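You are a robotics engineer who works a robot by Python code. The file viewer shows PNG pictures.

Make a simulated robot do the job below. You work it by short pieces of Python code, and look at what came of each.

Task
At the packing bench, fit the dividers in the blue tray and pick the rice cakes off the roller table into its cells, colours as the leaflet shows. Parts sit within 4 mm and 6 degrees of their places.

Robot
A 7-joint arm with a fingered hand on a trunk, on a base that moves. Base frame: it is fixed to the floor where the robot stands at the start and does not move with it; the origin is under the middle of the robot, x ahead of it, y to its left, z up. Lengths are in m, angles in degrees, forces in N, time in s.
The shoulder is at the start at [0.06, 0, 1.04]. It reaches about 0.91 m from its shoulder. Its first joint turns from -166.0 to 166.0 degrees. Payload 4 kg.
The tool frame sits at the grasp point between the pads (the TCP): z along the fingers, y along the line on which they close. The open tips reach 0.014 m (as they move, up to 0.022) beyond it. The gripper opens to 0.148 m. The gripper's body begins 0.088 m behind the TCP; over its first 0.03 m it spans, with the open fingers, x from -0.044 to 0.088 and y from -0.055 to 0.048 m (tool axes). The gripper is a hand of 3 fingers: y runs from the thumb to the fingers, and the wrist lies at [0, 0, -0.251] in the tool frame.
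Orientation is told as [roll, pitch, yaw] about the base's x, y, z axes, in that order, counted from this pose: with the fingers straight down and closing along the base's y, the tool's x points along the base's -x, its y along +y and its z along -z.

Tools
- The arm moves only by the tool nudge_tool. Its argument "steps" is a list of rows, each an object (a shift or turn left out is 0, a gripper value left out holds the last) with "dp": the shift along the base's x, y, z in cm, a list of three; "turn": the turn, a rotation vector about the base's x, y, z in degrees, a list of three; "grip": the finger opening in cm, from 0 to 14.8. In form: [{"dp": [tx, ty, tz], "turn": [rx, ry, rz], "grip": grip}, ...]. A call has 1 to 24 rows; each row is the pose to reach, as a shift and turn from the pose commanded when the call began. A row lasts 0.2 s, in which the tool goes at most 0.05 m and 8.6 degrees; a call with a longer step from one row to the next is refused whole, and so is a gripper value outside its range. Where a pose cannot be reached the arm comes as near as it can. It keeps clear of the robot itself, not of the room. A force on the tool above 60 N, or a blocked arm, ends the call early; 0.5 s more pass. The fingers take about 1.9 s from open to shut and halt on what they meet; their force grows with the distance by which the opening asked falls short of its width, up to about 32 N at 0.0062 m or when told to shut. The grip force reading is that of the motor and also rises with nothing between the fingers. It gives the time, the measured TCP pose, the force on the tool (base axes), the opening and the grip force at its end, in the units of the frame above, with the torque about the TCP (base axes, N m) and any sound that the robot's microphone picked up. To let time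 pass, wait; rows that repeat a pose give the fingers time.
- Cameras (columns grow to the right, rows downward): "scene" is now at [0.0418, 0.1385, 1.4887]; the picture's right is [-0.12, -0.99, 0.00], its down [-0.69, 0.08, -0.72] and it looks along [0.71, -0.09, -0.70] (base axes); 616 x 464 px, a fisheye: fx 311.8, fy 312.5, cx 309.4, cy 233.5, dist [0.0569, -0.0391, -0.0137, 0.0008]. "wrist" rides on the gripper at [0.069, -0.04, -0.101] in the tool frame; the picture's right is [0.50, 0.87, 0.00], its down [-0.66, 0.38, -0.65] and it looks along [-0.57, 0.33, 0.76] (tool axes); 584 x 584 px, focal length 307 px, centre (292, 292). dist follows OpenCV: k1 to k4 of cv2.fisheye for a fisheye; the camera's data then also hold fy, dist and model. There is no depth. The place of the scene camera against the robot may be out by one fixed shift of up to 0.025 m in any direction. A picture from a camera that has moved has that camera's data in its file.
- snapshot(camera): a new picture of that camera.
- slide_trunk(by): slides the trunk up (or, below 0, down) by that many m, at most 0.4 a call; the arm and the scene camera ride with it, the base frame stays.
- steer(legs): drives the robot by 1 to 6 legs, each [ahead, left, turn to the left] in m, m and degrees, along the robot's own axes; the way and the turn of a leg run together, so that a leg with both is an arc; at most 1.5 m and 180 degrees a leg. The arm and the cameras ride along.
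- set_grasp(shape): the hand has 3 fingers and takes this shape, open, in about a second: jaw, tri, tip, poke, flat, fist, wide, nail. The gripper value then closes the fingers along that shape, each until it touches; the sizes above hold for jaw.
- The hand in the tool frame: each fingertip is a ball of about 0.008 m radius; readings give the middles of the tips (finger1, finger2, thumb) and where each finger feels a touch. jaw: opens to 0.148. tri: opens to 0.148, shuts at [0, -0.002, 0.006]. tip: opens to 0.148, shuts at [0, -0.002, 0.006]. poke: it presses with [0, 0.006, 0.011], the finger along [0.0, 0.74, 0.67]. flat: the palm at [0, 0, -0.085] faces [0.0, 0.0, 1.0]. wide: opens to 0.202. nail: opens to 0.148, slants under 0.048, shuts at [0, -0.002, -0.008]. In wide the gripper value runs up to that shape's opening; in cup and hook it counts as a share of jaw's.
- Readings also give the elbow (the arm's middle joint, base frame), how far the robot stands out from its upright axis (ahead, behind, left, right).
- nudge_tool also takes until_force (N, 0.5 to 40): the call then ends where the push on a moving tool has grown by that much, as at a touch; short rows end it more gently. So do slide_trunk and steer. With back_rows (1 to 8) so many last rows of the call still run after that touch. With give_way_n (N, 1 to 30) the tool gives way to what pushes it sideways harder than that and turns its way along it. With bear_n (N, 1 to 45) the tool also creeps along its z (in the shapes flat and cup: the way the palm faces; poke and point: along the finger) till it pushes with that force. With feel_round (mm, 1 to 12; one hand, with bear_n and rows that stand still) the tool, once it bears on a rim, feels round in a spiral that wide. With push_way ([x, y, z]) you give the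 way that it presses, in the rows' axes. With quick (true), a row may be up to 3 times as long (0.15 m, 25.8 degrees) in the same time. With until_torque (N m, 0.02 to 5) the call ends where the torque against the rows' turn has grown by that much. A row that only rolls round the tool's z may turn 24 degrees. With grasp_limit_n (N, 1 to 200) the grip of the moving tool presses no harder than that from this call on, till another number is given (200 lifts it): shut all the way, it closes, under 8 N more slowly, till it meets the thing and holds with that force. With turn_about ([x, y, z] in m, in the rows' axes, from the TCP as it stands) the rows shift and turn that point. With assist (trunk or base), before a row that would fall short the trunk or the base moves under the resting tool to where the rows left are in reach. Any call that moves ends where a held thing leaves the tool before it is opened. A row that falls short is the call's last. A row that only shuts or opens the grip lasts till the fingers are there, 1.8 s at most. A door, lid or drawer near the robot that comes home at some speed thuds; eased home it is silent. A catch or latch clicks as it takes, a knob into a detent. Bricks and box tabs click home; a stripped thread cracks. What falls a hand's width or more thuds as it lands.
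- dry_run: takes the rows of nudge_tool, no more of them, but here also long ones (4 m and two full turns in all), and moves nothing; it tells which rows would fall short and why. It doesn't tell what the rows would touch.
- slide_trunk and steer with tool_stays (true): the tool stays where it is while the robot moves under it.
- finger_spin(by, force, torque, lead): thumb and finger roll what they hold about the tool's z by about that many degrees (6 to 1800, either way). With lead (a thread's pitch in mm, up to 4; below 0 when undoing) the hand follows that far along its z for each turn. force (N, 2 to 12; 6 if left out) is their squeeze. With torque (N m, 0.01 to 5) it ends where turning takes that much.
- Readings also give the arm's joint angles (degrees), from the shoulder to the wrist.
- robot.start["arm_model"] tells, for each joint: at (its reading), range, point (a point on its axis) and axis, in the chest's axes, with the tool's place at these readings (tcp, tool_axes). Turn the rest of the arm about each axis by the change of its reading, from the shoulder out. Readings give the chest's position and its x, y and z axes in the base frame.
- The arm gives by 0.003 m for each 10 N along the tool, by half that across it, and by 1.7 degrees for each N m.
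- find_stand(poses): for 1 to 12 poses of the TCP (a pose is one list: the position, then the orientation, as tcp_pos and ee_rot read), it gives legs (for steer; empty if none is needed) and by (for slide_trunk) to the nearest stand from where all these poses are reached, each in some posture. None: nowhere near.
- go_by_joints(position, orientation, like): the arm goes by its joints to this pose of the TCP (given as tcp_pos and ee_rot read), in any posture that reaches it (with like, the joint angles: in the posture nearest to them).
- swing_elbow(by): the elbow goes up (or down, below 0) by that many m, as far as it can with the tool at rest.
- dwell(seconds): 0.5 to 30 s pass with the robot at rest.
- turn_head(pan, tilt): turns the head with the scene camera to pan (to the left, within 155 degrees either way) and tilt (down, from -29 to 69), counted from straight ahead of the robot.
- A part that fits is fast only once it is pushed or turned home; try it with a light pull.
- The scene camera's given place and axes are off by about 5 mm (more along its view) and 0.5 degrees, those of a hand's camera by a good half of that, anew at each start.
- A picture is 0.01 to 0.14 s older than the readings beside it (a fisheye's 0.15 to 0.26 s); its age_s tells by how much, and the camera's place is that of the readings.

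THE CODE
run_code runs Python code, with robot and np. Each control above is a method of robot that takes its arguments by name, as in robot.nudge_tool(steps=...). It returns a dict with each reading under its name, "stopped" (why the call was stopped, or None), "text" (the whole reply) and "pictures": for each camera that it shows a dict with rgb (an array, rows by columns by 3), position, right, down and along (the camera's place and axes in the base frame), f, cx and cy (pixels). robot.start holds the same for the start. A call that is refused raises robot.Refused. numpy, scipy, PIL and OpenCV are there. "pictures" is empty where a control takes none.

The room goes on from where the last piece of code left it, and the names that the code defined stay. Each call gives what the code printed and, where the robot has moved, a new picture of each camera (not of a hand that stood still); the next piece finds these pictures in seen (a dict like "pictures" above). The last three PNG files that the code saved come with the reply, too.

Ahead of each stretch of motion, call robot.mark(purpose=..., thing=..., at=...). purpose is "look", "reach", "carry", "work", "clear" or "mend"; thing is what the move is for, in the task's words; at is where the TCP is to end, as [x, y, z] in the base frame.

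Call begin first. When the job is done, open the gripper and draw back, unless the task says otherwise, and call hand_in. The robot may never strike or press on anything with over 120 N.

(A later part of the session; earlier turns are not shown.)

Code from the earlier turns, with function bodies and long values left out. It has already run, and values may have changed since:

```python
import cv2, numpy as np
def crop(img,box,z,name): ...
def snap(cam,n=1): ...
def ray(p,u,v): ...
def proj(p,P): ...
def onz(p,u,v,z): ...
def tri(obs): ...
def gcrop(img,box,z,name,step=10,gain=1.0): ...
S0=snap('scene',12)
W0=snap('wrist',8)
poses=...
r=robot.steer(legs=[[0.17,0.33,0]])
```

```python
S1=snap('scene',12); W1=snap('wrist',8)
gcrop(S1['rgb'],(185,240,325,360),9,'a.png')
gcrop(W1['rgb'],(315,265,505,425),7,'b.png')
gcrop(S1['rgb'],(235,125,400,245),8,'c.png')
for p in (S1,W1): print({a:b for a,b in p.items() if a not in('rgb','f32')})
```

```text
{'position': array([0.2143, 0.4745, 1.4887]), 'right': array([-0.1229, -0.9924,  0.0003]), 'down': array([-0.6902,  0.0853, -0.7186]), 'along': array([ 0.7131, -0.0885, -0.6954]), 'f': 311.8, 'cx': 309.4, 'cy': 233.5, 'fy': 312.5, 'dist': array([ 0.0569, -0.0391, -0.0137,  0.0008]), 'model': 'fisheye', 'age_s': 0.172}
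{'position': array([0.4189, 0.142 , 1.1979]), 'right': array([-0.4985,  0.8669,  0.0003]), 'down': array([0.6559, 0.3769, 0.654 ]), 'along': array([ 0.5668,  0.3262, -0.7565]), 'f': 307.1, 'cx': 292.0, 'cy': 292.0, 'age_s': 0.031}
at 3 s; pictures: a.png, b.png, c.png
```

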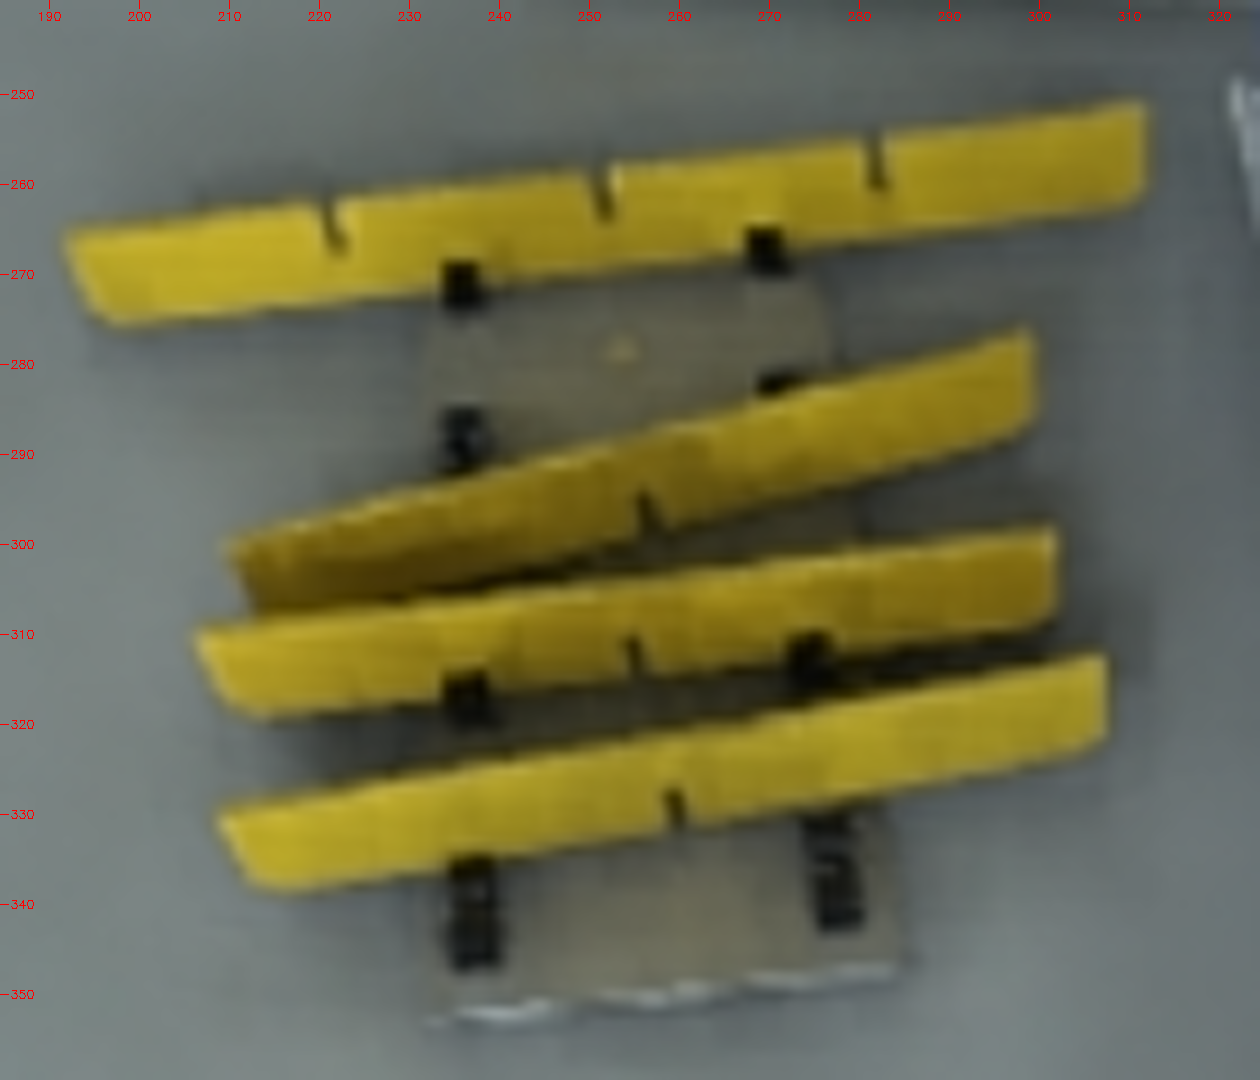

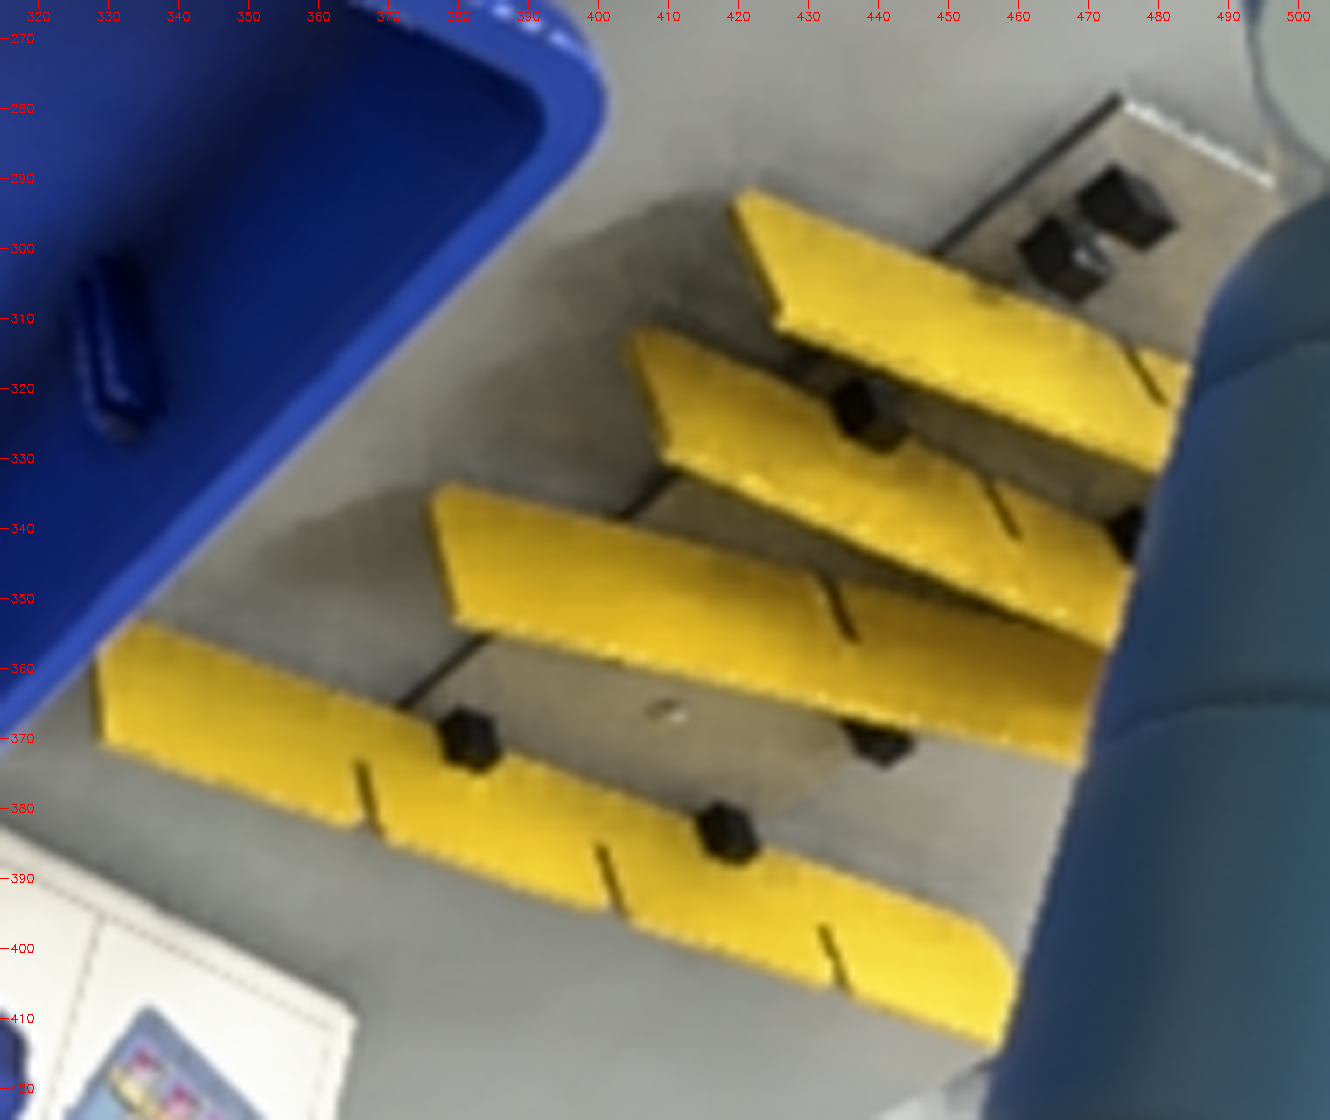

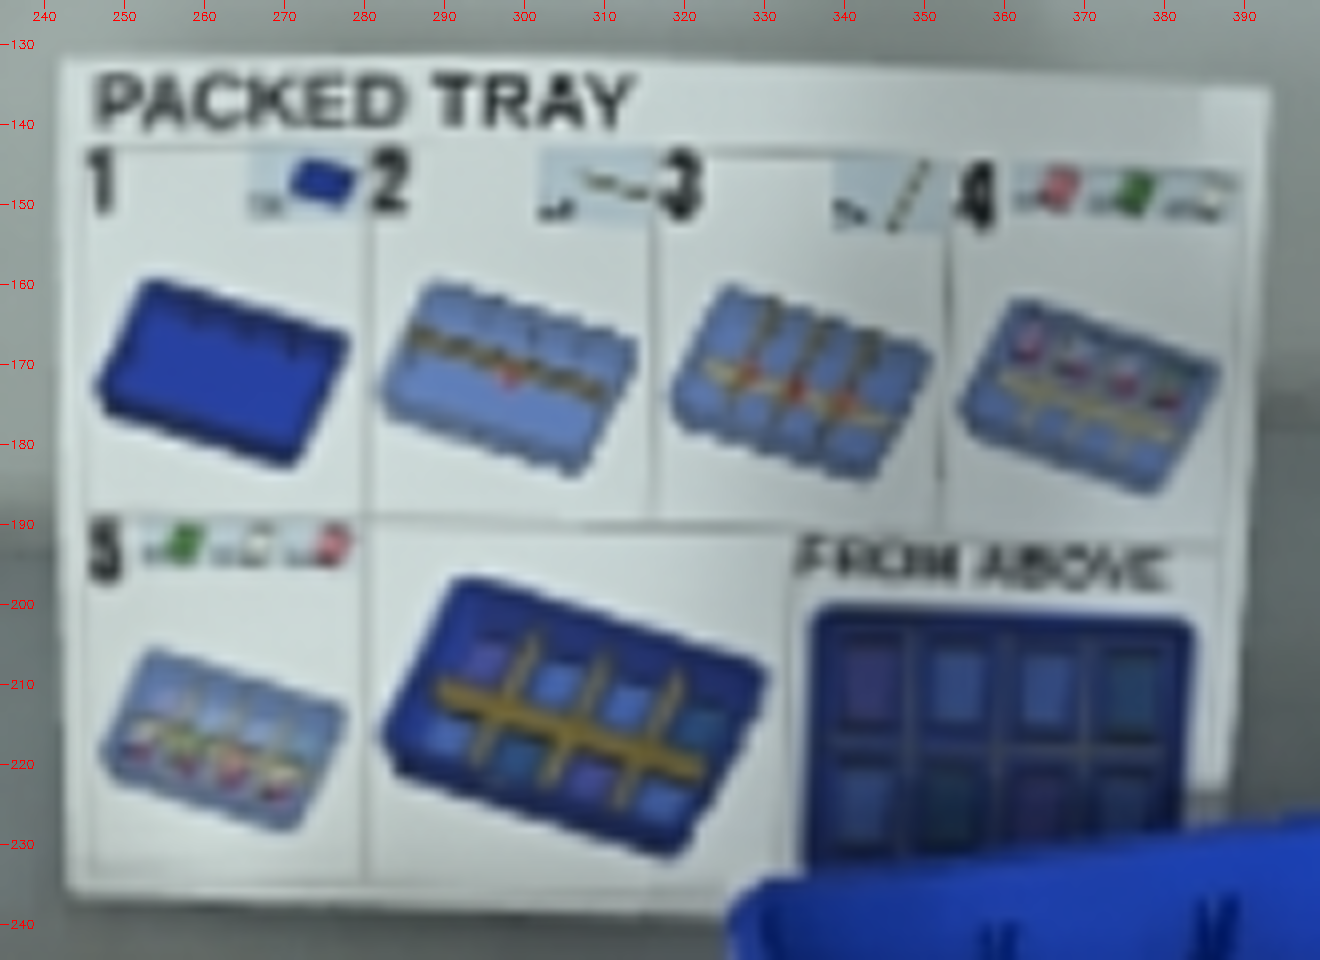

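```python
gcrop(W1['rgb'],(75,190,225,350),7,'a.png',gain=1.3)
gcrop(W1['rgb'],(230,230,410,385),7,'b.png',gain=1.3)
gcrop(S1['rgb'],(315,215,485,345),8,'c.png',gain=1.4)
```

```text
at 3 s; pictures: a.png, b.png, c.png
```

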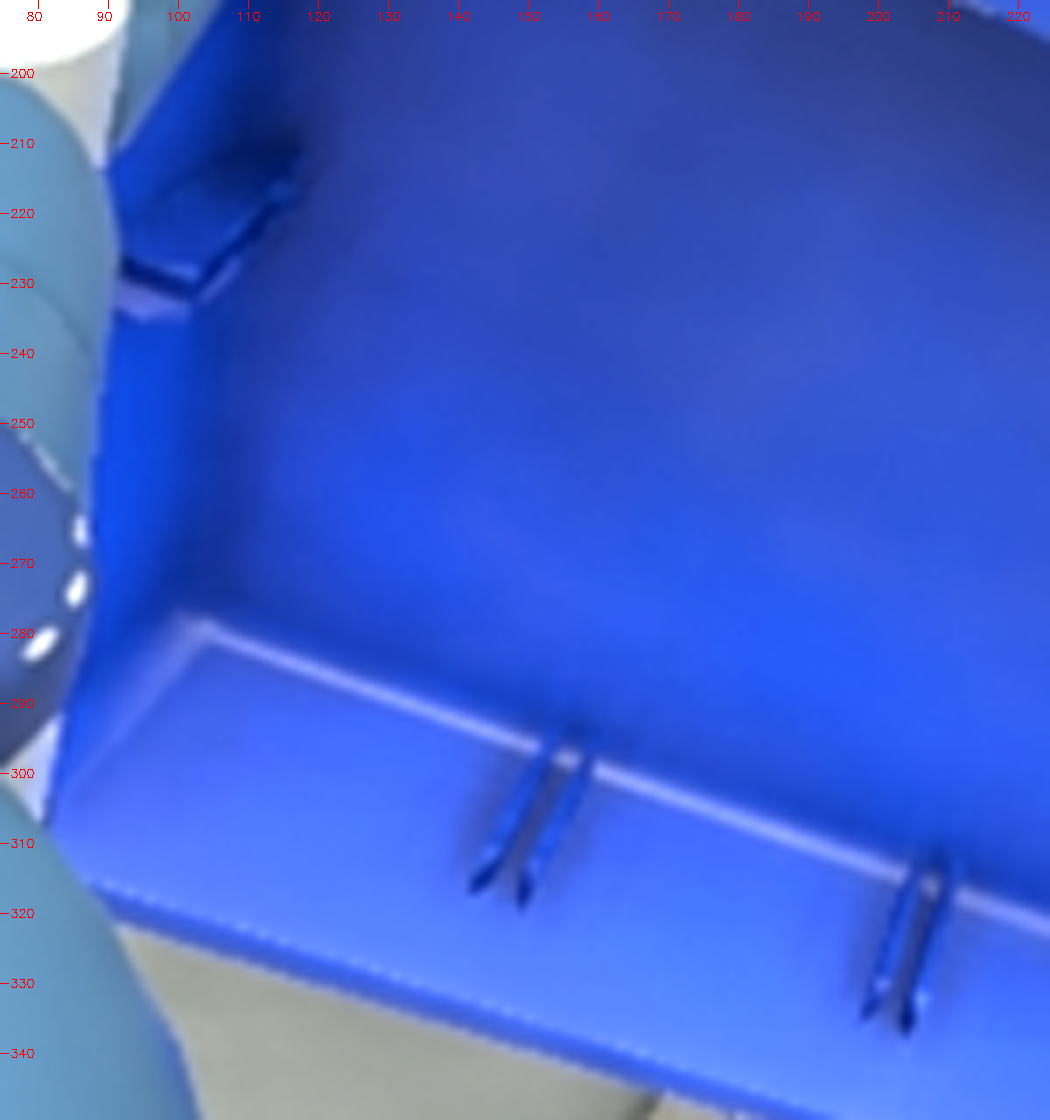

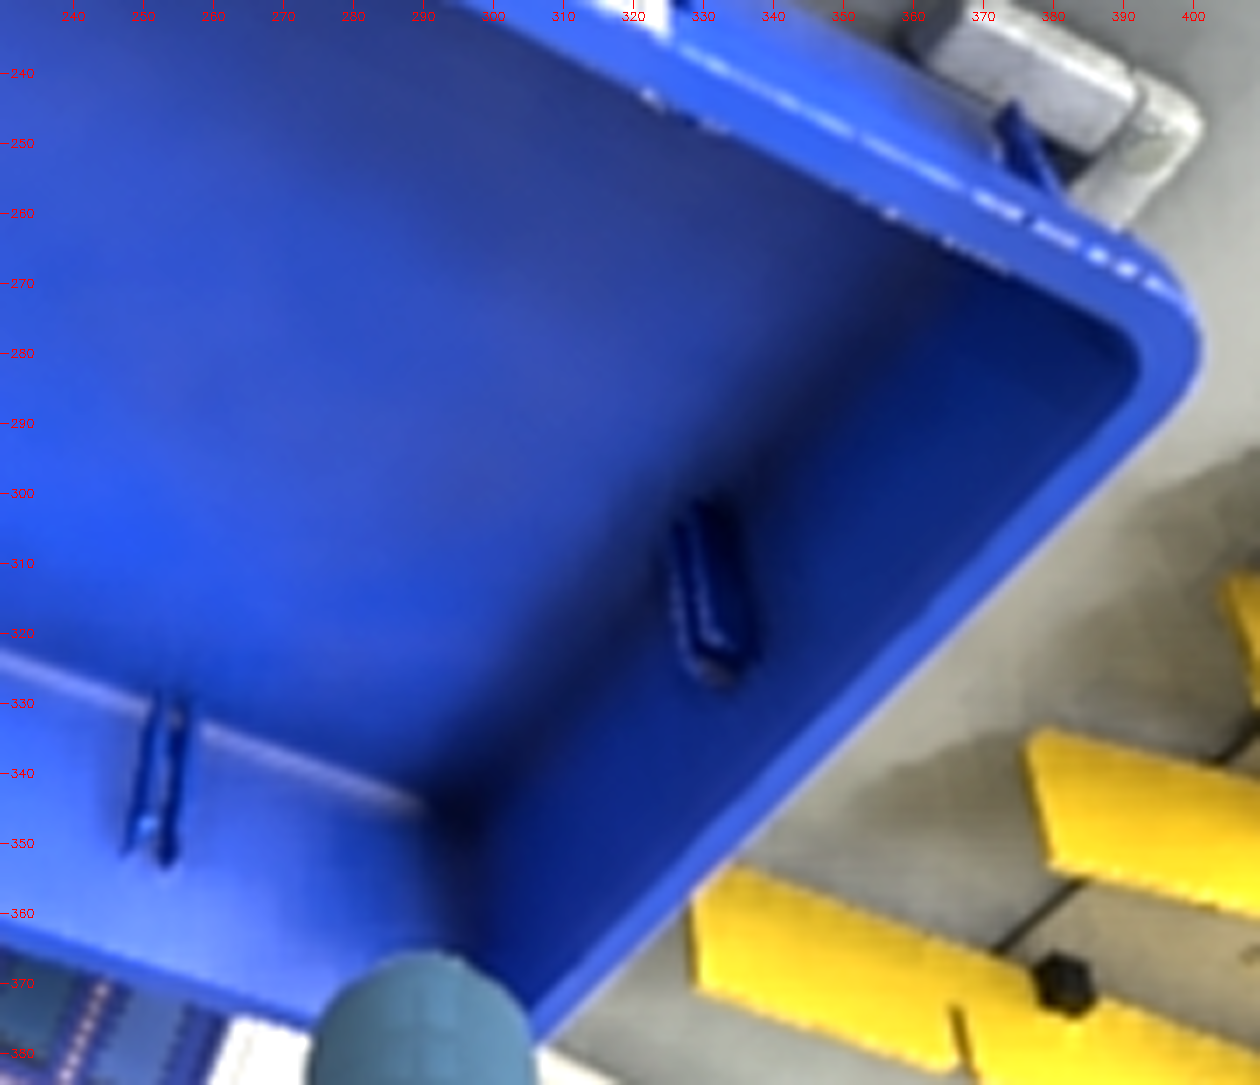

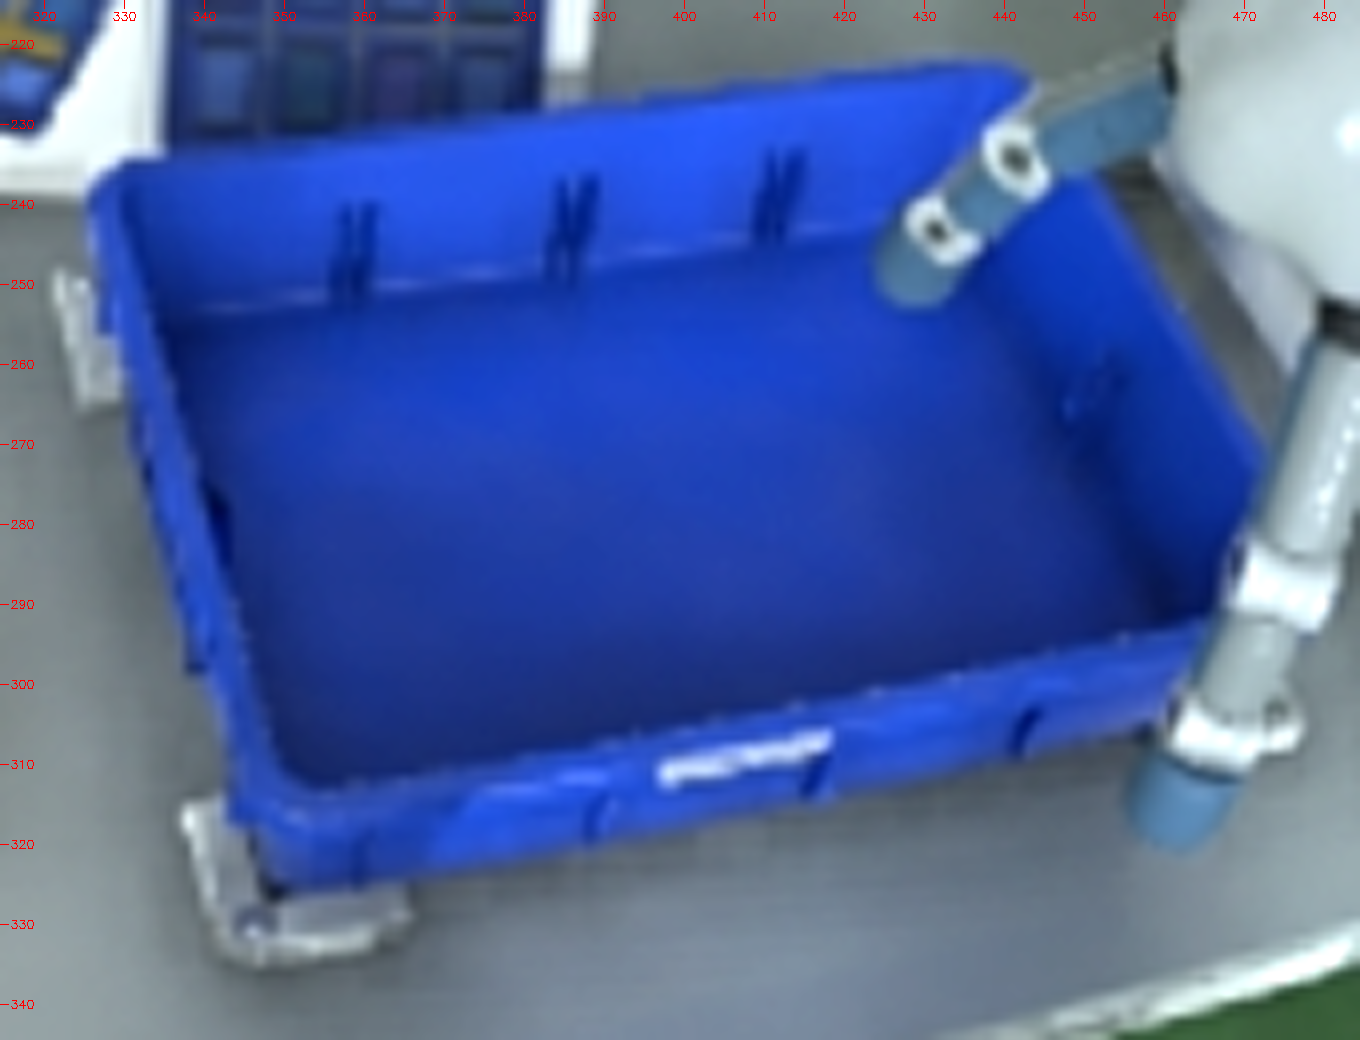

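```python
from scipy.spatial.transform import Rotation as Rot
from scipy.optimize import least_squares
V={'S0':S0,'W0':W0,'S1':S1,'W1':W1}
OBS={
'L_tr':{'S0':(194.3,219.2),'S1':(312,250.6),'W1':(329.3,370.3)},
'L_tl':{'S0':(103.3,231.3),'S1':(191.3,265.2)},
'L_s3':{'S0':(171.5,227.5),'S1':(282.2,260.5),'W1':(366,373.3),'W0':(428.5,450)},
'L_s2':{'S0':(148,230.5),'S1':(252,264),'W1':(400.5,385.3)},
'L_s1':{'S0':(126,233.5),'S1':(222.5,267.7),'W1':(432,397)},
'c3_tr':{'S0':(176.3,238.8),'S1':(299.3,275.8),'W1':(379.5,353.5)},
'c3_tl':{'S0':(108,256),'S1':(209,299.5)},
'c3_s':{'S0':(143.5,253),'S1':(256,294.5),'W1':(437,356.3)},
'c2_tr':{'S0':(172,255),'S1':(302,298),'W1':(409.3,330.3)},
'c2_tl':{'S0':(103,263.3),'S1':(206,309.3)},
'c2_s':{'S0':(138.7,264.7),'S1':(254.7,310.3),'W1':(460,341.5)},
'c1_tr':{'S0':(172.3,266),'S1':(307.5,312),'W1':(425.3,311.3)},
'c1_tl':{'S0':(100.3,278),'S1':(208.5,329.7)},
'c1_s':{'S0':(137.8,277.3),'S1':(259,327.3),'W1':(480.7,322.3)},
'rib1':{'S0':(236.8,210.3),'S1':(359.3,240),'W0':(354.7,443.3),'W1':(250.2,352.8)},
'rib2':{'S0':(263.7,208.3),'S1':(386.8,236.8),'W0':(324.5,435.3),'W1':(200.8,336.5)},
'rib3':{'S0':(288.7,204.3),'S1':(412.8,233.3),'W1':(145.5,318.5)},
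'bolt1':{'S0':(366.8,268.6),'W0':(275,308.7)},'bolt2':{'S0':(423,260.3),'W0':(164.3,265.5)},
'label':{'S0':(253.2,265.8),'W0':(418.6,393.3),'S1':(407.6,309.3),'W1':(304.3,221.3)},
'brR':{'S0':(334,267),'W0':(312.5,331.5),'W1':(111,102.5)},
'brL':{'S0':(203.7,282.7),'S1':(346.2,329.7),'W1':(394.5,250.5)},
'rackbolt':{'S0':(148,243),'S1':(253.5,278.5),'W1':(409.7,366)},
'gn':{'S0':(406.7,230.5),'W0':(167,337)},'wn':{'S0':(372.5,228),'W0':(226,366)},'pf':{'S0':(357.5,202.3),'W0':(209,404.5)},'wf':{'S0':(392,200),'W0':(142.5,385)},
}
def corr(p,m,e=np.zeros(6)):
    # m: mount error (3 shift, 3 rot) in camera axes ; e: per view error in base axes
    C=np.stack([p['right'],p['down'],p['along']],1)
    U,_,Vt=np.linalg.svd(C); C=U@Vt
    q=dict(p); q['position']=np.array(p['position'])+C@m[:3]+e[:3]
    C2=Rot.from_rotvec(e[3:]).as_matrix()@C@Rot.from_rotvec(m[3:]).as_matrix()
    q['right'],q['down'],q['along']=C2.T
    return q
def BA(verbose=True,sp=0.0007,sr=0.1):
    global MS,MW,PT,VC
    names=[n for n in OBS if len(OBS[n])>=2]; vs=[v for v in V if any(v in OBS[n] for n in names)]
    X0=np.array([tri([(V[v],*uv) for v,uv in OBS[n].items()])[0] for n in names])
    idx={v:[i for i,n in enumerate(names) if v in OBS[n]] for v in vs}
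    uv={v:np.array([OBS[names[i]][v] for i in idx[v]]) for v in vs}
    def un(x): return x[:6],x[6:12],x[12:12+6*len(vs)].reshape(-1,6),x[12+6*len(vs):].reshape(-1,3)
    def f(x):
        ms,mw,E,X=un(x); R=[ms[:3]/0.012,ms[3:]/np.radians(0.5),mw[:3]/0.003,mw[3:]/np.radians(0.3),(E[:,:3]/sp).ravel(),(E[:,3:]/np.radians(sr)).ravel()]
        for j,v in enumerate(vs):
            q=corr(V[v],ms if v[0]=='S' else mw,E[j]); R.append(((proj(q,X[idx[v]])-uv[v])/0.5).ravel())
        return np.concatenate(R)
    r=least_squares(f,np.r_[np.zeros(12+6*len(vs)),X0.ravel()],x_scale=0.001,loss='soft_l1',f_scale=2)
    MS,MW,E,X=un(r.x); PT=dict(zip(names,X)); VC={v:corr(V[v],MS if v[0]=='S' else MW,E[j]) for j,v in enumerate(vs)}
    sd=np.sqrt(np.diag(np.linalg.inv(r.jac.T@r.jac)))
    print('MS',MS[:3]*1e3,np.degrees(MS[3:]),'MW',MW[:3]*1e3,np.degrees(MW[3:]),'sd',sd[6:9]*1e3,np.degrees(sd[9:12]))
    if verbose:
        for j,v in enumerate(vs): print(v,np.round(E[j,:3]*1e3,1),np.round(np.degrees(E[j,3:]),2))
        for i,n in enumerate(names): print(n,PT[n],np.round(un(sd)[3][i]*1e3,1),{v:round(float(np.linalg.norm(proj(VC[v],PT[n])-OBS[n][v])),1) for v in OBS[n]})
BA()
```

```text
MS [-9.0784 -3.1045 -2.1403] [-0.0156 -0.0147  0.575 ] MW [-0.4042 -0.4179 -0.0542] [ 0.0247  0.1188 -0.2913] sd [2.9354 2.9331 2.9177] [0.2225 0.2385 0.2169]
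S0 [-0.1  0.1 -0. ] [0.03 0.02 0.02]
W0 [ 0.1 -0.   0.1] [-0.02 -0.02 -0.04]
S1 [ 0.2 -0.1  0. ] [-0.02 -0.02 -0.03]
W1 [-0.1  0.  -0.1] [0.01 0.01 0.08]
L_tr [0.7576 0.4093 0.9   ] [4.4 3.8 4.4] {'S0': 0.3, 'S1': 0.6, 'W1': 0.5}
L_tl [0.7483 0.7248 0.901 ] [7.  5.6 7.1] {'S0': 0.1, 'S1': 0.1}
L_s3 [0.7532 0.488  0.8806] [4.4 4.  4.5] {'S0': 0.2, 'S1': 0.2, 'W1': 0.1, 'W0': 0.2}
L_s2 [0.7514 0.5675 0.8803] [4.6 4.2 4.7] {'S0': 0.1, 'S1': 0.1, 'W1': 0.1}
L_s1 [0.748  0.6454 0.8819] [4.7 4.5 4.8] {'S0': 0.1, 'S1': 0.3, 'W1': 0.3}
c3_tr [0.6812 0.4511 0.9   ] [4.  3.8 4.2] {'S0': 0.3, 'S1': 0.3, 'W1': 0.1}
c3_tl [0.6405 0.6693 0.8957] [5.5 4.8 6.4] {'S0': 0.2, 'S1': 0.1}
c3_s [0.6552 0.5585 0.8803] [4.1 4.1 4.4] {'S0': 0.3, 'S1': 0.4, 'W1': 0.2}
c2_tr [0.6179 0.452  0.9004] [3.8 3.8 4. ] {'S0': 0.3, 'S1': 0.3, 'W1': 0.2}
c2_tl [0.6097 0.6732 0.9004] [5.3 4.8 6.3] {'S0': 0.2, 'S1': 0.2}
c2_s [0.6113 0.5628 0.8791] [4.  4.  4.3] {'S0': 0.3, 'S1': 0.3, 'W1': 0.0}
c1_tr [0.5796 0.4445 0.8992] [3.7 3.8 4. ] {'S0': 0.4, 'S1': 0.3, 'W1': 0.2}
c1_tl [0.5563 0.6642 0.8994] [4.9 4.6 6.1] {'S0': 0.3, 'S1': 0.2}
c1_s [0.5657 0.5544 0.8785] [3.9 4.  4.2] {'S0': 0.3, 'S1': 0.3, 'W1': 0.1}
rib1 [0.7796 0.2778 0.9006] [4.2 3.7 4.2] {'S0': 0.2, 'S1': 0.2, 'W0': 0.3, 'W1': 0.4}
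rib2 [0.7813 0.1986 0.9004] [4.1 3.6 4.1] {'S0': 1.2, 'S1': 0.2, 'W0': 0.1, 'W1': 0.4}
rib3 [0.7834 0.1202 0.9013] [5.4 3.7 5.1] {'S0': 0.1, 'S1': 0.0, 'W1': 0.0}
bolt1 [ 0.5278 -0.0592  0.8737] [4.  3.5 4.2] {'S0': 0.1, 'W0': 0.1}
bolt2 [ 0.5315 -0.2202  0.8745] [4.9 3.4 5.4] {'S0': 0.0, 'W0': 0.0}
label [0.5413 0.2267 0.9158] [3.4 3.4 3.6] {'S0': 0.4, 'W0': 0.6, 'S1': 0.3, 'W1': 0.3}
brR [0.551  0.0217 0.8638] [3.5 3.5 3.5] {'S0': 0.9, 'W0': 0.2, 'W1': 0.1}
brL [0.5392 0.3621 0.868 ] [3.6 3.6 3.9] {'S0': 0.3, 'S1': 0.1, 'W1': 0.2}
rackbolt [0.7188 0.5671 0.8585] [4.5 4.2 4.7] {'S0': 0.1, 'S1': 0.6, 'W1': 0.4}
gn [ 0.5939 -0.1813  0.9322] [4.8 3.4 4.5] {'S0': 0.2, 'W0': 0.1}
wn [ 0.6145 -0.0902  0.932 ] [4.3 3.4 4.1] {'S0': 0.3, 'W0': 0.1}
pf [ 0.7222 -0.0752  0.9359] [4.8 3.5 4.3] {'S0': 0.1, 'W0': 0.0}
wf [ 0.7251 -0.1831  0.9325] [5.5 3.5 4.7] {'S0': 0.1, 'W0': 0.0}
at 3 s; pictures: none, as the robot has not moved
```

```python
from scipy.spatial.transform import Slerp
from scipy.interpolate import PchipInterpolator
R0=np.diag([-1.,1,-1])
def Rrpy(rpy): return Rot.from_euler('xyz',rpy,degrees=True).as_matrix()@R0
def rpyR(R): return Rot.from_matrix(R@R0).as_euler('xyz',degrees=True)
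CMD={'p':np.array([0.4856,0.1815,1.0973]),'rpy':np.array([0,0,0.0]),'g':14.8}
LOG=[]
def rows_for(wps,vmax=0.04,wmax=7.5,ease=True,nmin=2):
    # wps: list of (pos, rpy, grip or None); smooth path through them
    P=[np.r_[CMD['p'],CMD['rpy'],CMD['g']]]
    for p,o,g in wps: P.append(np.r_[p,o,P[-1][6] if g is None else g])
    P=np.array(P); d=np.diff(P,axis=0)
    seg=np.maximum.reduce([np.linalg.norm(d[:,:3],axis=1)/vmax,np.linalg.norm(d[:,3:6],axis=1)/wmax,np.full(len(d),0.05)])
    t=np.r_[0,np.cumsum(seg)]
    f=PchipInterpolator(t,P) if len(P)>2 else (lambda s:P[0]+np.outer(s/t[-1],d[0]))
    ss=np.linspace(0,t[-1],400); Q=f(ss); dq=np.diff(Q,axis=0)
    a=np.r_[0,np.cumsum(np.maximum(np.maximum(np.linalg.norm(dq[:,:3],axis=1)/vmax,np.linalg.norm(dq[:,3:6],axis=1)/wmax),1e-6))]
    n=max(nmin,int(np.ceil(a[-1]+(1.4 if ease else 0))))
    w=np.ones(n)
    if ease and n>=3: w[0]=0.5; w[-1]=0.35
    if ease and n>=6: w[-2]=0.75
    u=np.cumsum(w)/w.sum()*a[-1]
    Z=f(np.interp(u,a,ss)); Z[-1]=P[-1]
    return Z
def torows(Z):
    Rc=Rrpy(CMD['rpy'])
    return [{'dp':[float(x) for x in (z[:3]-CMD['p'])*100],'turn':[float(x) for x in Rot.from_matrix(Rrpy(z[3:6])@Rc.T).as_rotvec(degrees=True)],'grip':float(z[6])} for z in Z]
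def brief(r):
    print({k:r[k] for k in r if k not in('text','pictures','chest axes','stands out','elbow','chest position','head pan, tilt','robot x, y, heading','shape')})
def run(Z,**kw):
    r=robot.nudge_tool(steps=torows(Z),**kw)
    if r['stopped'] is None:
        CMD.update(p=Z[-1][:3].copy(),rpy=Z[-1][3:6].copy(),g=float(Z[-1][6]))
    else:
        o=np.array(r['ee_rot'],float); o[2]+=360*np.round((CMD['rpy'][2]-o[2])/360)
        CMD.update(p=np.array(r['tcp_pos'],float),rpy=o,g=float(Z[-1][6]))
    LOG.append((dict(CMD),r)); print(r['text']); print('CMD',CMD)
    return r
Z=rows_for([([0.70,0.49,1.04],[0,0,-72],6),([0.755,0.567,0.97],[0,0,-88.3],4.5)])
print(len(Z)); print(Z)
print(robot.dry_run(steps=torows(Z))['text'])
```

```text
15
[[  0.4954   0.1959   1.0972   0.       0.      -3.5136  14.3221]
 [  0.5152   0.2247   1.0962   0.       0.     -10.5407  13.3764]
 [  0.5353   0.2538   1.0943   0.       0.     -17.5678  12.4454]
 [  0.5555   0.2832   1.0913   0.       0.     -24.5949  11.531 ]
 [  0.576    0.3128   1.0873   0.       0.     -31.622   10.6354]
 [  0.5968   0.3428   1.082    0.       0.     -38.6491   9.7609]
 [  0.6178   0.373    1.0756   0.       0.     -45.6634   8.9121]
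 [  0.6389   0.4031   1.0681   0.       0.     -52.5668   8.1032]
 [  0.6598   0.433    1.0595   0.       0.     -59.3324   7.3394]
 [  0.6806   0.4626   1.0499   0.       0.     -65.954    6.6233]
 [  0.7014   0.4919   1.0392   0.       0.     -72.4248   5.9574]
 [  0.7205   0.5188   1.0217   0.       0.     -78.2304   5.391 ]
 [  0.7373   0.5424   0.998    0.       0.     -83.2155   4.9333]
 [  0.7494   0.5592   0.9789   0.       0.     -86.6945   4.6329]
 [  0.755    0.567    0.97     0.       0.     -88.3      4.5   ]]
every row is in reach
fingertips at the last pose, as now bent (base frame): [[0.794, 0.638, 0.964], [0.798, 0.496, 0.964], [0.673, 0.564, 0.964]]
at 3 s; pictures: scene, wrist
```

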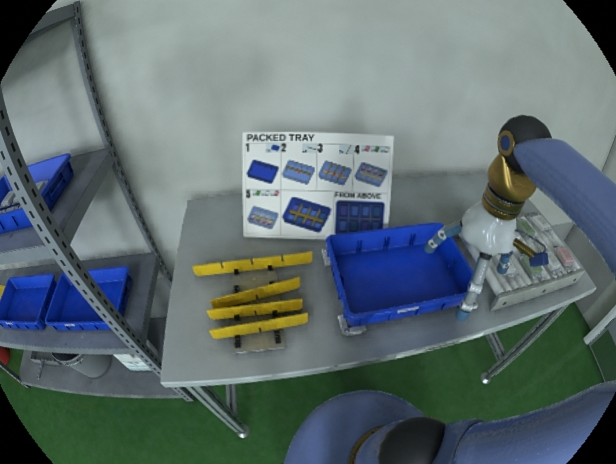

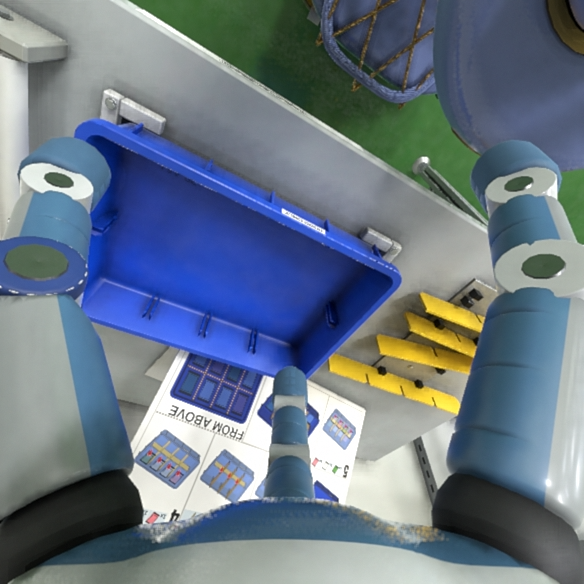

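```python
lf=[tri([(VC['S0'],*a),(VC['S1'],*b)])[0] for a,b in [((149,122),(241.5,131.5)),((268.7,116.5),(393.5,135.3)),((152,210.5),(243,236))]]
print(lf)
if min(l[0] for l in lf)>0.86:
    robot.mark(purpose='reach',thing='long divider',at=[0.755,0.567,0.895])
    r=run(Z)
```

```text
[array([1.0375, 0.5706, 1.117 ]), array([0.9476, 0.1584, 1.1195]), array([0.8869, 0.5982, 0.8539])]
time_s: 6.0
tcp_pos: [0.7547, 0.5654, 0.9701]
ee_rot: [0.0, 0.1, -88.3]
force: [0.8, 0.4, 0.2]
torque: [0.04, 0.0, 0.02]
width: 0.041
grip_force: 0.1
shape: jaw
fingertips: [[0.0218, 0.0117, 0.0042], [-0.0225, 0.0125, 0.0036], [0.0003, -0.0255, 0.0056]]
joint angles: [-47.8, 48.9, -48.2, 64.0, 34.7, 80.6, 3.2]
elbow: [0.4341, 0.5138, 1.244]
joints allow a turn about the tool's z of: [180.0, -190.0]
trunk travel left (down, up): [-0.475, 0.115]
robot x, y, heading: [0.1756, 0.3326, -0.1]
stands out: [0.631, 0.346, 0.327, 0.321]
chest position: [0.1715, 0.3358, 1.0406]
chest axes: [[1.0, -0.0014, 0.0001], [0.0014, 1.0, -0.0001], [-0.0001, 0.0001, 1.0]]
head pan, tilt: [-7.0, 44.1]
CMD {'p': array([0.755, 0.567, 0.97 ]), 'rpy': array([  0. ,   0. , -88.3]), 'g': 4.5}
at 6 s; pictures: scene, wrist
```

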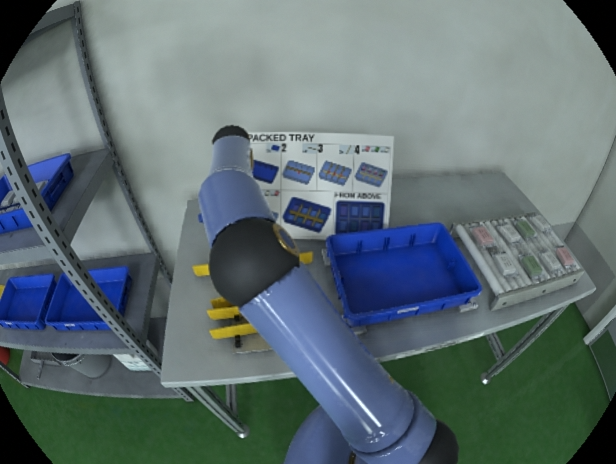

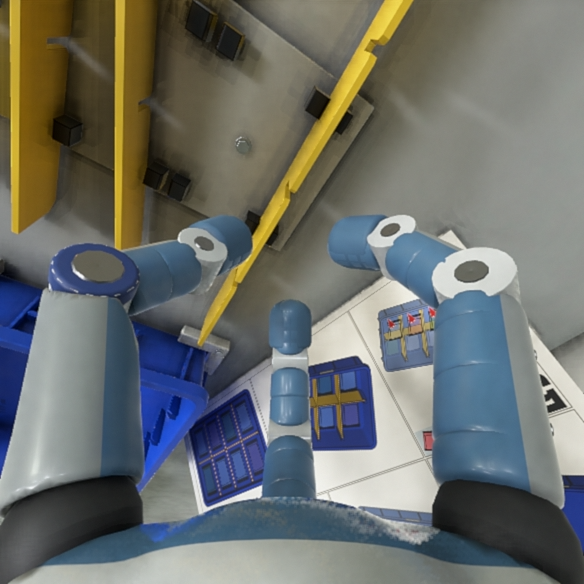

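```python
W2=snap('wrist',6); S2=snap('scene',12); V['W2']=W2; V['S2']=S2
print({a:b for a,b in W2.items() if a not in('rgb','f32')})
gcrop(W2['rgb'],(225,0,425,230),5,'a.png')
gcrop(W2['rgb'],(110,240,290,460),5,'b.png',gain=1.2)
gcrop(W2['rgb'],(0,0,260,260),4,'c.png',gain=1.3)
q=corr(W2,MW)
for n in PT: print(n,proj(q,PT[n]).round(1),end='; ')
```

```text
{'position': array([0.713 , 0.6342, 1.0714]), 'right': array([0.8504, 0.5262, 0.0011]), 'down': array([ 0.3973, -0.6437,  0.6541]), 'along': array([ 0.3449, -0.5558, -0.7564]), 'f': 307.1, 'cx': 292.0, 'cy': 292.0, 'age_s': 0.042}
L_tr [199.8 349.5]; L_tl [ 557.  -230.6]; L_s3 [236.9 273.5]; L_s2 [288.3 187.5]; L_s1 [366.4  52.3]; c3_tr [119.7 282.2]; c3_tl [ 145.1 -284.5]; c3_s [128.7 109.1]; c2_tr [ 17.2 241. ]; c2_tl [   8.9 -466.9]; c2_s [38.8 45.3]; c1_tr [-54.  220.5]; c1_tl [-310.7 -713.6]; c1_s [-75.7  -2.8]; rib1 [176.  418.4]; rib2 [157.6 444. ]; rib3 [143.1 465.2]; bolt1 [-50.6 449.7]; bolt2 [-40.7 482.1]; label [-98.4 390.4]; brR [-29.9 426.1]; brL [-73.6 256.9]; rackbolt [245.7 148.8]; gn [-25.1 520.7]; wn [-11.4 509. ]; pf [ 65.5 519.9]; wf [ 61.1 531.4];
at 6 s; pictures: a.png, b.png, c.png
```

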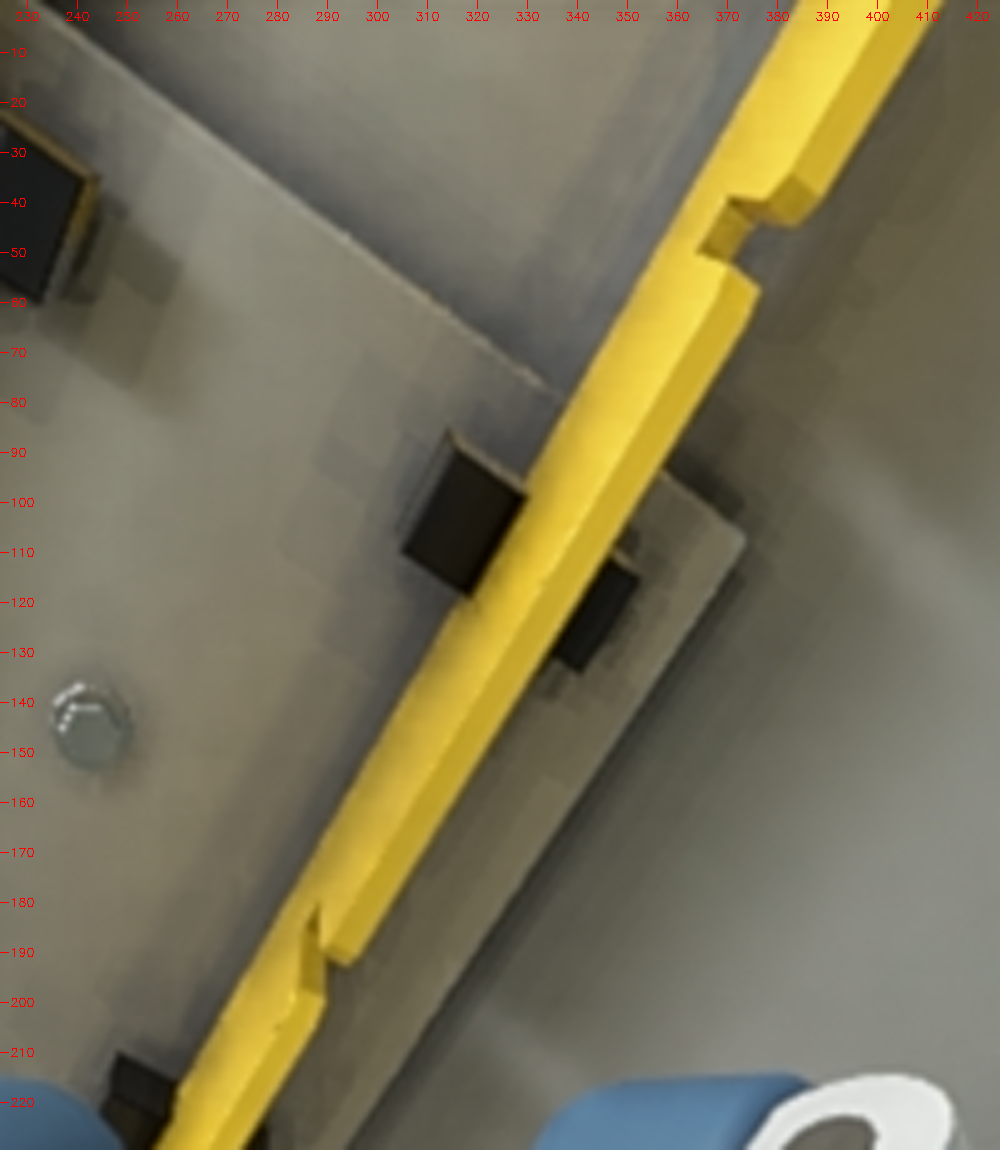

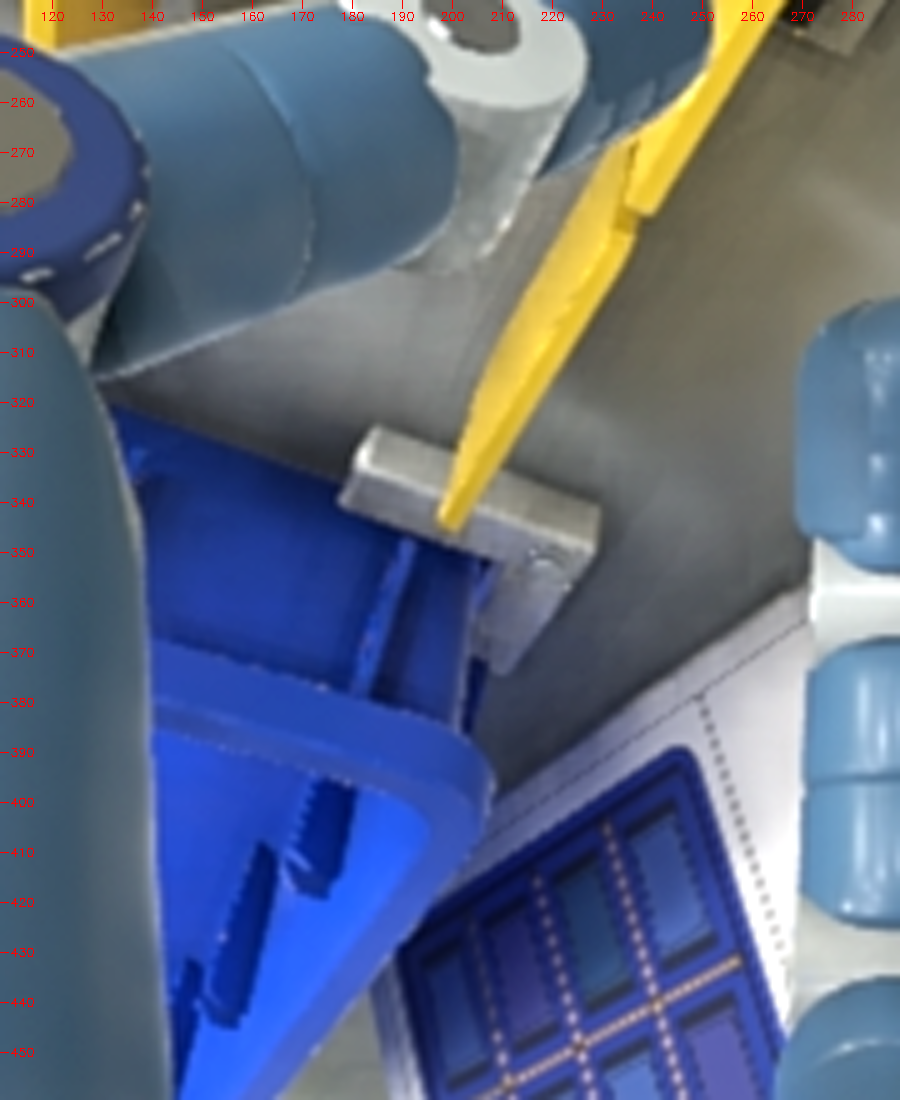

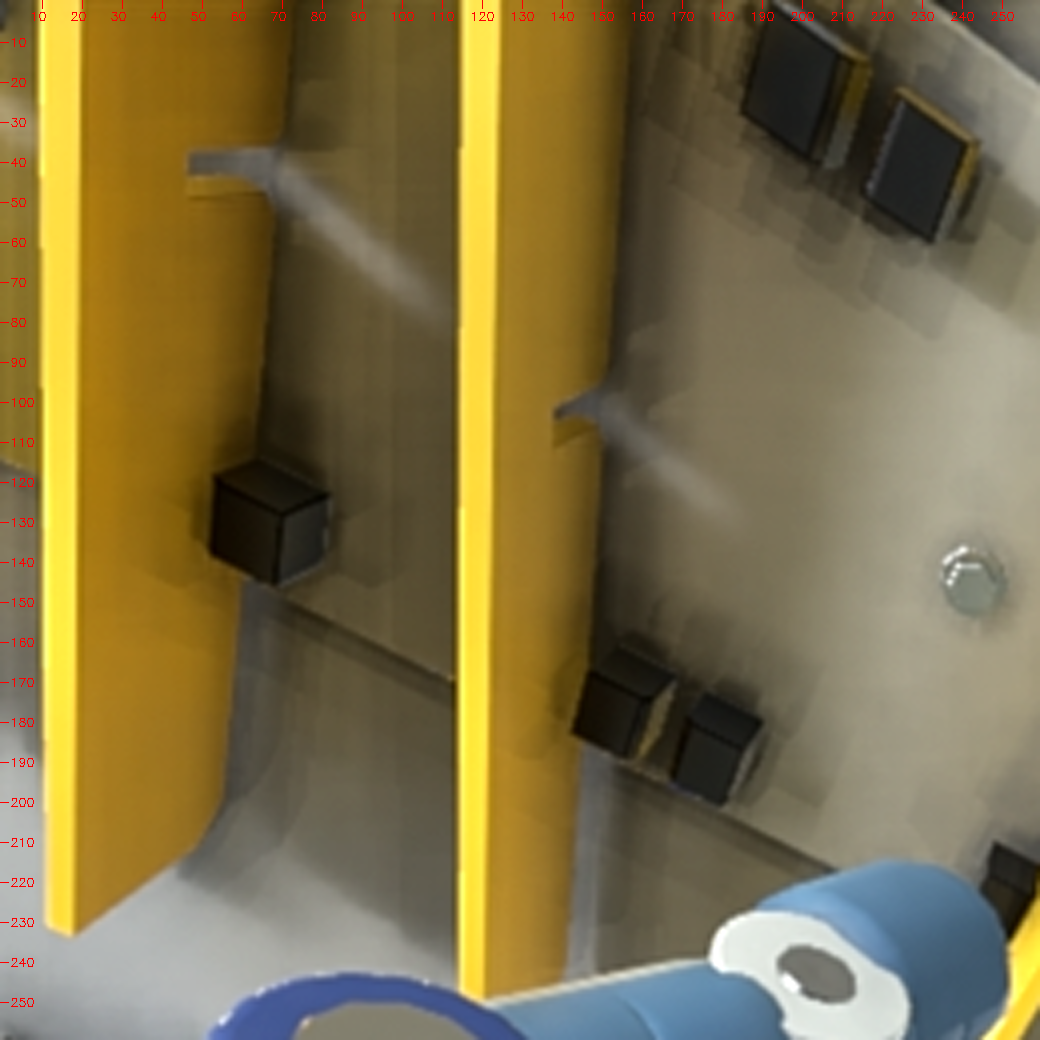

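```python
OBS['L_tr']['W2']=(197.3,344.7); OBS['L_s1']['W2']=(367,44.5); OBS['L_s2']['W2']=(286.8,183); OBS['L_s3']['W2']=(235.3,268.7)
OBS['rackbolt']['W2']=(242.7,145.3); OBS['c2_tr']['W2']=(11,231); OBS['rib1']['W2']=(173.5,417); OBS['rib2']['W2']=(155.3,443.7)
BA()
q=VC['W2']; zt=PT['L_tr'][2]
print([onz(q,*uv,zt) for uv in [(197.3,344.7),(201.5,346.3),(289,189.7),(294.3,192.5),(284,197),(289.3,200),(383,34.7),(389,38.5),(371,54.3),(377,57.8),(413.5,0),(406.5,0)]])
print('c2',[onz(q,*uv,zt) for uv in [(11,231),(18.3,233.3),(9.3,0),(19.7,0)]])
print('c3',[onz(q,*uv,zt) for uv in [(114,245),(120.7,245),(114.7,0),(124.7,0)]])
```

```text
MS [-13.8208  -0.0077  -2.3443] [0.1829 0.1307 0.4326] MW [1.9474 0.89   0.9092] [ 0.0763  0.0641 -0.504 ] sd [1.7997 2.3906 2.5095] [0.1817 0.195  0.2151]
S0 [-0.1  0.1  0.1] [ 0.03 -0.    0.03]
W0 [ 0.2 -0.1  0.2] [-0.   -0.07 -0.09]
S1 [ 0.1 -0.1 -0.1] [-0.02 -0.   -0.04]
W1 [-0.3  0.2 -0.1] [0.01 0.02 0.02]
W2 [ 0.1 -0.1 -0.1] [0.04 0.03 0.11]
L_tr [0.7572 0.4123 0.8987] [1.3 1.4 3.5] {'S0': 0.6, 'S1': 1.0, 'W1': 0.1, 'W2': 0.4}
L_tl [0.7485 0.7273 0.8991] [5.5 3.9 6.5] {'S0': 0.1, 'S1': 0.0}
L_s3 [0.7532 0.4907 0.8796] [1.3 1.5 3.6] {'S0': 0.3, 'S1': 0.1, 'W1': 0.2, 'W0': 0.2, 'W2': 0.1}
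L_s2 [0.7515 0.5693 0.8798] [1.5 1.7 3.8] {'S0': 0.1, 'S1': 0.2, 'W1': 0.5, 'W2': 0.2}
L_s1 [0.7487 0.6478 0.8804] [1.7 2.  4. ] {'S0': 0.3, 'S1': 0.4, 'W1': 0.3, 'W2': 0.1}
c3_tr [0.6812 0.4536 0.8992] [1.9 1.7 3.7] {'S0': 0.3, 'S1': 0.3, 'W1': 0.1}
c3_tl [0.6408 0.6718 0.8936] [4.1 3.1 5.8] {'S0': 0.2, 'S1': 0.1}
c3_s [0.6551 0.5609 0.8792] [2.  2.1 3.8] {'S0': 0.3, 'S1': 0.4, 'W1': 0.2}
c2_tr [0.6166 0.4557 0.8992] [1.6 1.6 3.4] {'S0': 0.4, 'S1': 0.7, 'W1': 1.5, 'W2': 0.6}
c2_tl [0.6099 0.6759 0.8982] [3.9 3.1 5.7] {'S0': 0.2, 'S1': 0.2}
c2_s [0.6111 0.5652 0.8779] [1.9 2.1 3.8] {'S0': 0.3, 'S1': 0.3, 'W1': 0.0}
c1_tr [0.5796 0.447  0.8982] [1.8 1.8 3.6] {'S0': 0.4, 'S1': 0.3, 'W1': 0.3}
c1_tl [0.5566 0.6668 0.897 ] [3.5 3.  5.6] {'S0': 0.3, 'S1': 0.2}
c1_s [0.5656 0.5567 0.8773] [1.9 2.1 3.7] {'S0': 0.3, 'S1': 0.3, 'W1': 0.1}
rib1 [0.7796 0.2802 0.9007] [1.2 1.2 3.6] {'S0': 0.3, 'S1': 0.1, 'W0': 0.3, 'W1': 0.3, 'W2': 0.1}
rib2 [0.7817 0.201  0.9009] [1.3 1.1 3.7] {'S0': 1.3, 'S1': 0.2, 'W0': 0.3, 'W1': 0.2, 'W2': 0.5}
rib3 [0.7831 0.1228 0.9023] [3.7 1.3 4.7] {'S0': 0.0, 'S1': 0.0, 'W1': 0.0}
bolt1 [ 0.5287 -0.0569  0.8738] [2.9 1.6 4.1] {'S0': 0.1, 'W0': 0.0}
bolt2 [ 0.5323 -0.2179  0.8754] [4.2 1.6 5.2] {'S0': 0.1, 'W0': 0.0}
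label [0.5416 0.2291 0.9153] [1.6 1.3 3.4] {'S0': 0.3, 'W0': 0.6, 'S1': 0.4, 'W1': 0.2}
brR [0.5514 0.0237 0.8642] [2.  1.4 3.4] {'S0': 0.8, 'W0': 0.3, 'W1': 0.1}
brL [0.5393 0.3645 0.867 ] [1.8 1.6 3.6] {'S0': 0.3, 'S1': 0.1, 'W1': 0.2}
rackbolt [0.7184 0.5679 0.8587] [1.5 1.7 3.8] {'S0': 0.4, 'S1': 0.6, 'W1': 0.8, 'W2': 0.3}
gn [ 0.5945 -0.1788  0.9331] [4.  1.4 4.4] {'S0': 0.2, 'W0': 0.1}
wn [ 0.6151 -0.0877  0.9326] [3.3 1.5 4. ] {'S0': 0.2, 'W0': 0.1}
pf [ 0.7227 -0.0726  0.9367] [3.7 1.4 4.2] {'S0': 0.1, 'W0': 0.1}
wf [ 0.7255 -0.1804  0.9338] [4.6 1.4 4.5] {'S0': 0.0, 'W0': 0.0}
[array([0.7569, 0.4127, 0.8987]), array([0.7608, 0.4126, 0.8987]), array([0.7511, 0.573 , 0.8987]), array([0.7546, 0.5732, 0.8987]), array([0.751 , 0.5677, 0.8987]), array([0.7546, 0.5678, 0.8987]), array([0.7492, 0.6527, 0.8987]), array([0.7522, 0.6531, 0.8987]), array([0.7493, 0.6449, 0.8987]), array([0.7524, 0.6454, 0.8987]), array([0.7521, 0.6673, 0.8987]), array([0.7497, 0.6658, 0.8987])]
c2 [array([0.6162, 0.4556, 0.8987]), array([0.6202, 0.4562, 0.8987]), array([0.6126, 0.5793, 0.8987]), array([0.6162, 0.5816, 0.8987])]
c3 [array([0.6738, 0.4799, 0.8987]), array([0.6775, 0.4823, 0.8987]), array([0.6491, 0.6023, 0.8987]), array([0.6525, 0.6045, 0.8987])]
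at 6 s; pictures: none, as the robot has not moved
```

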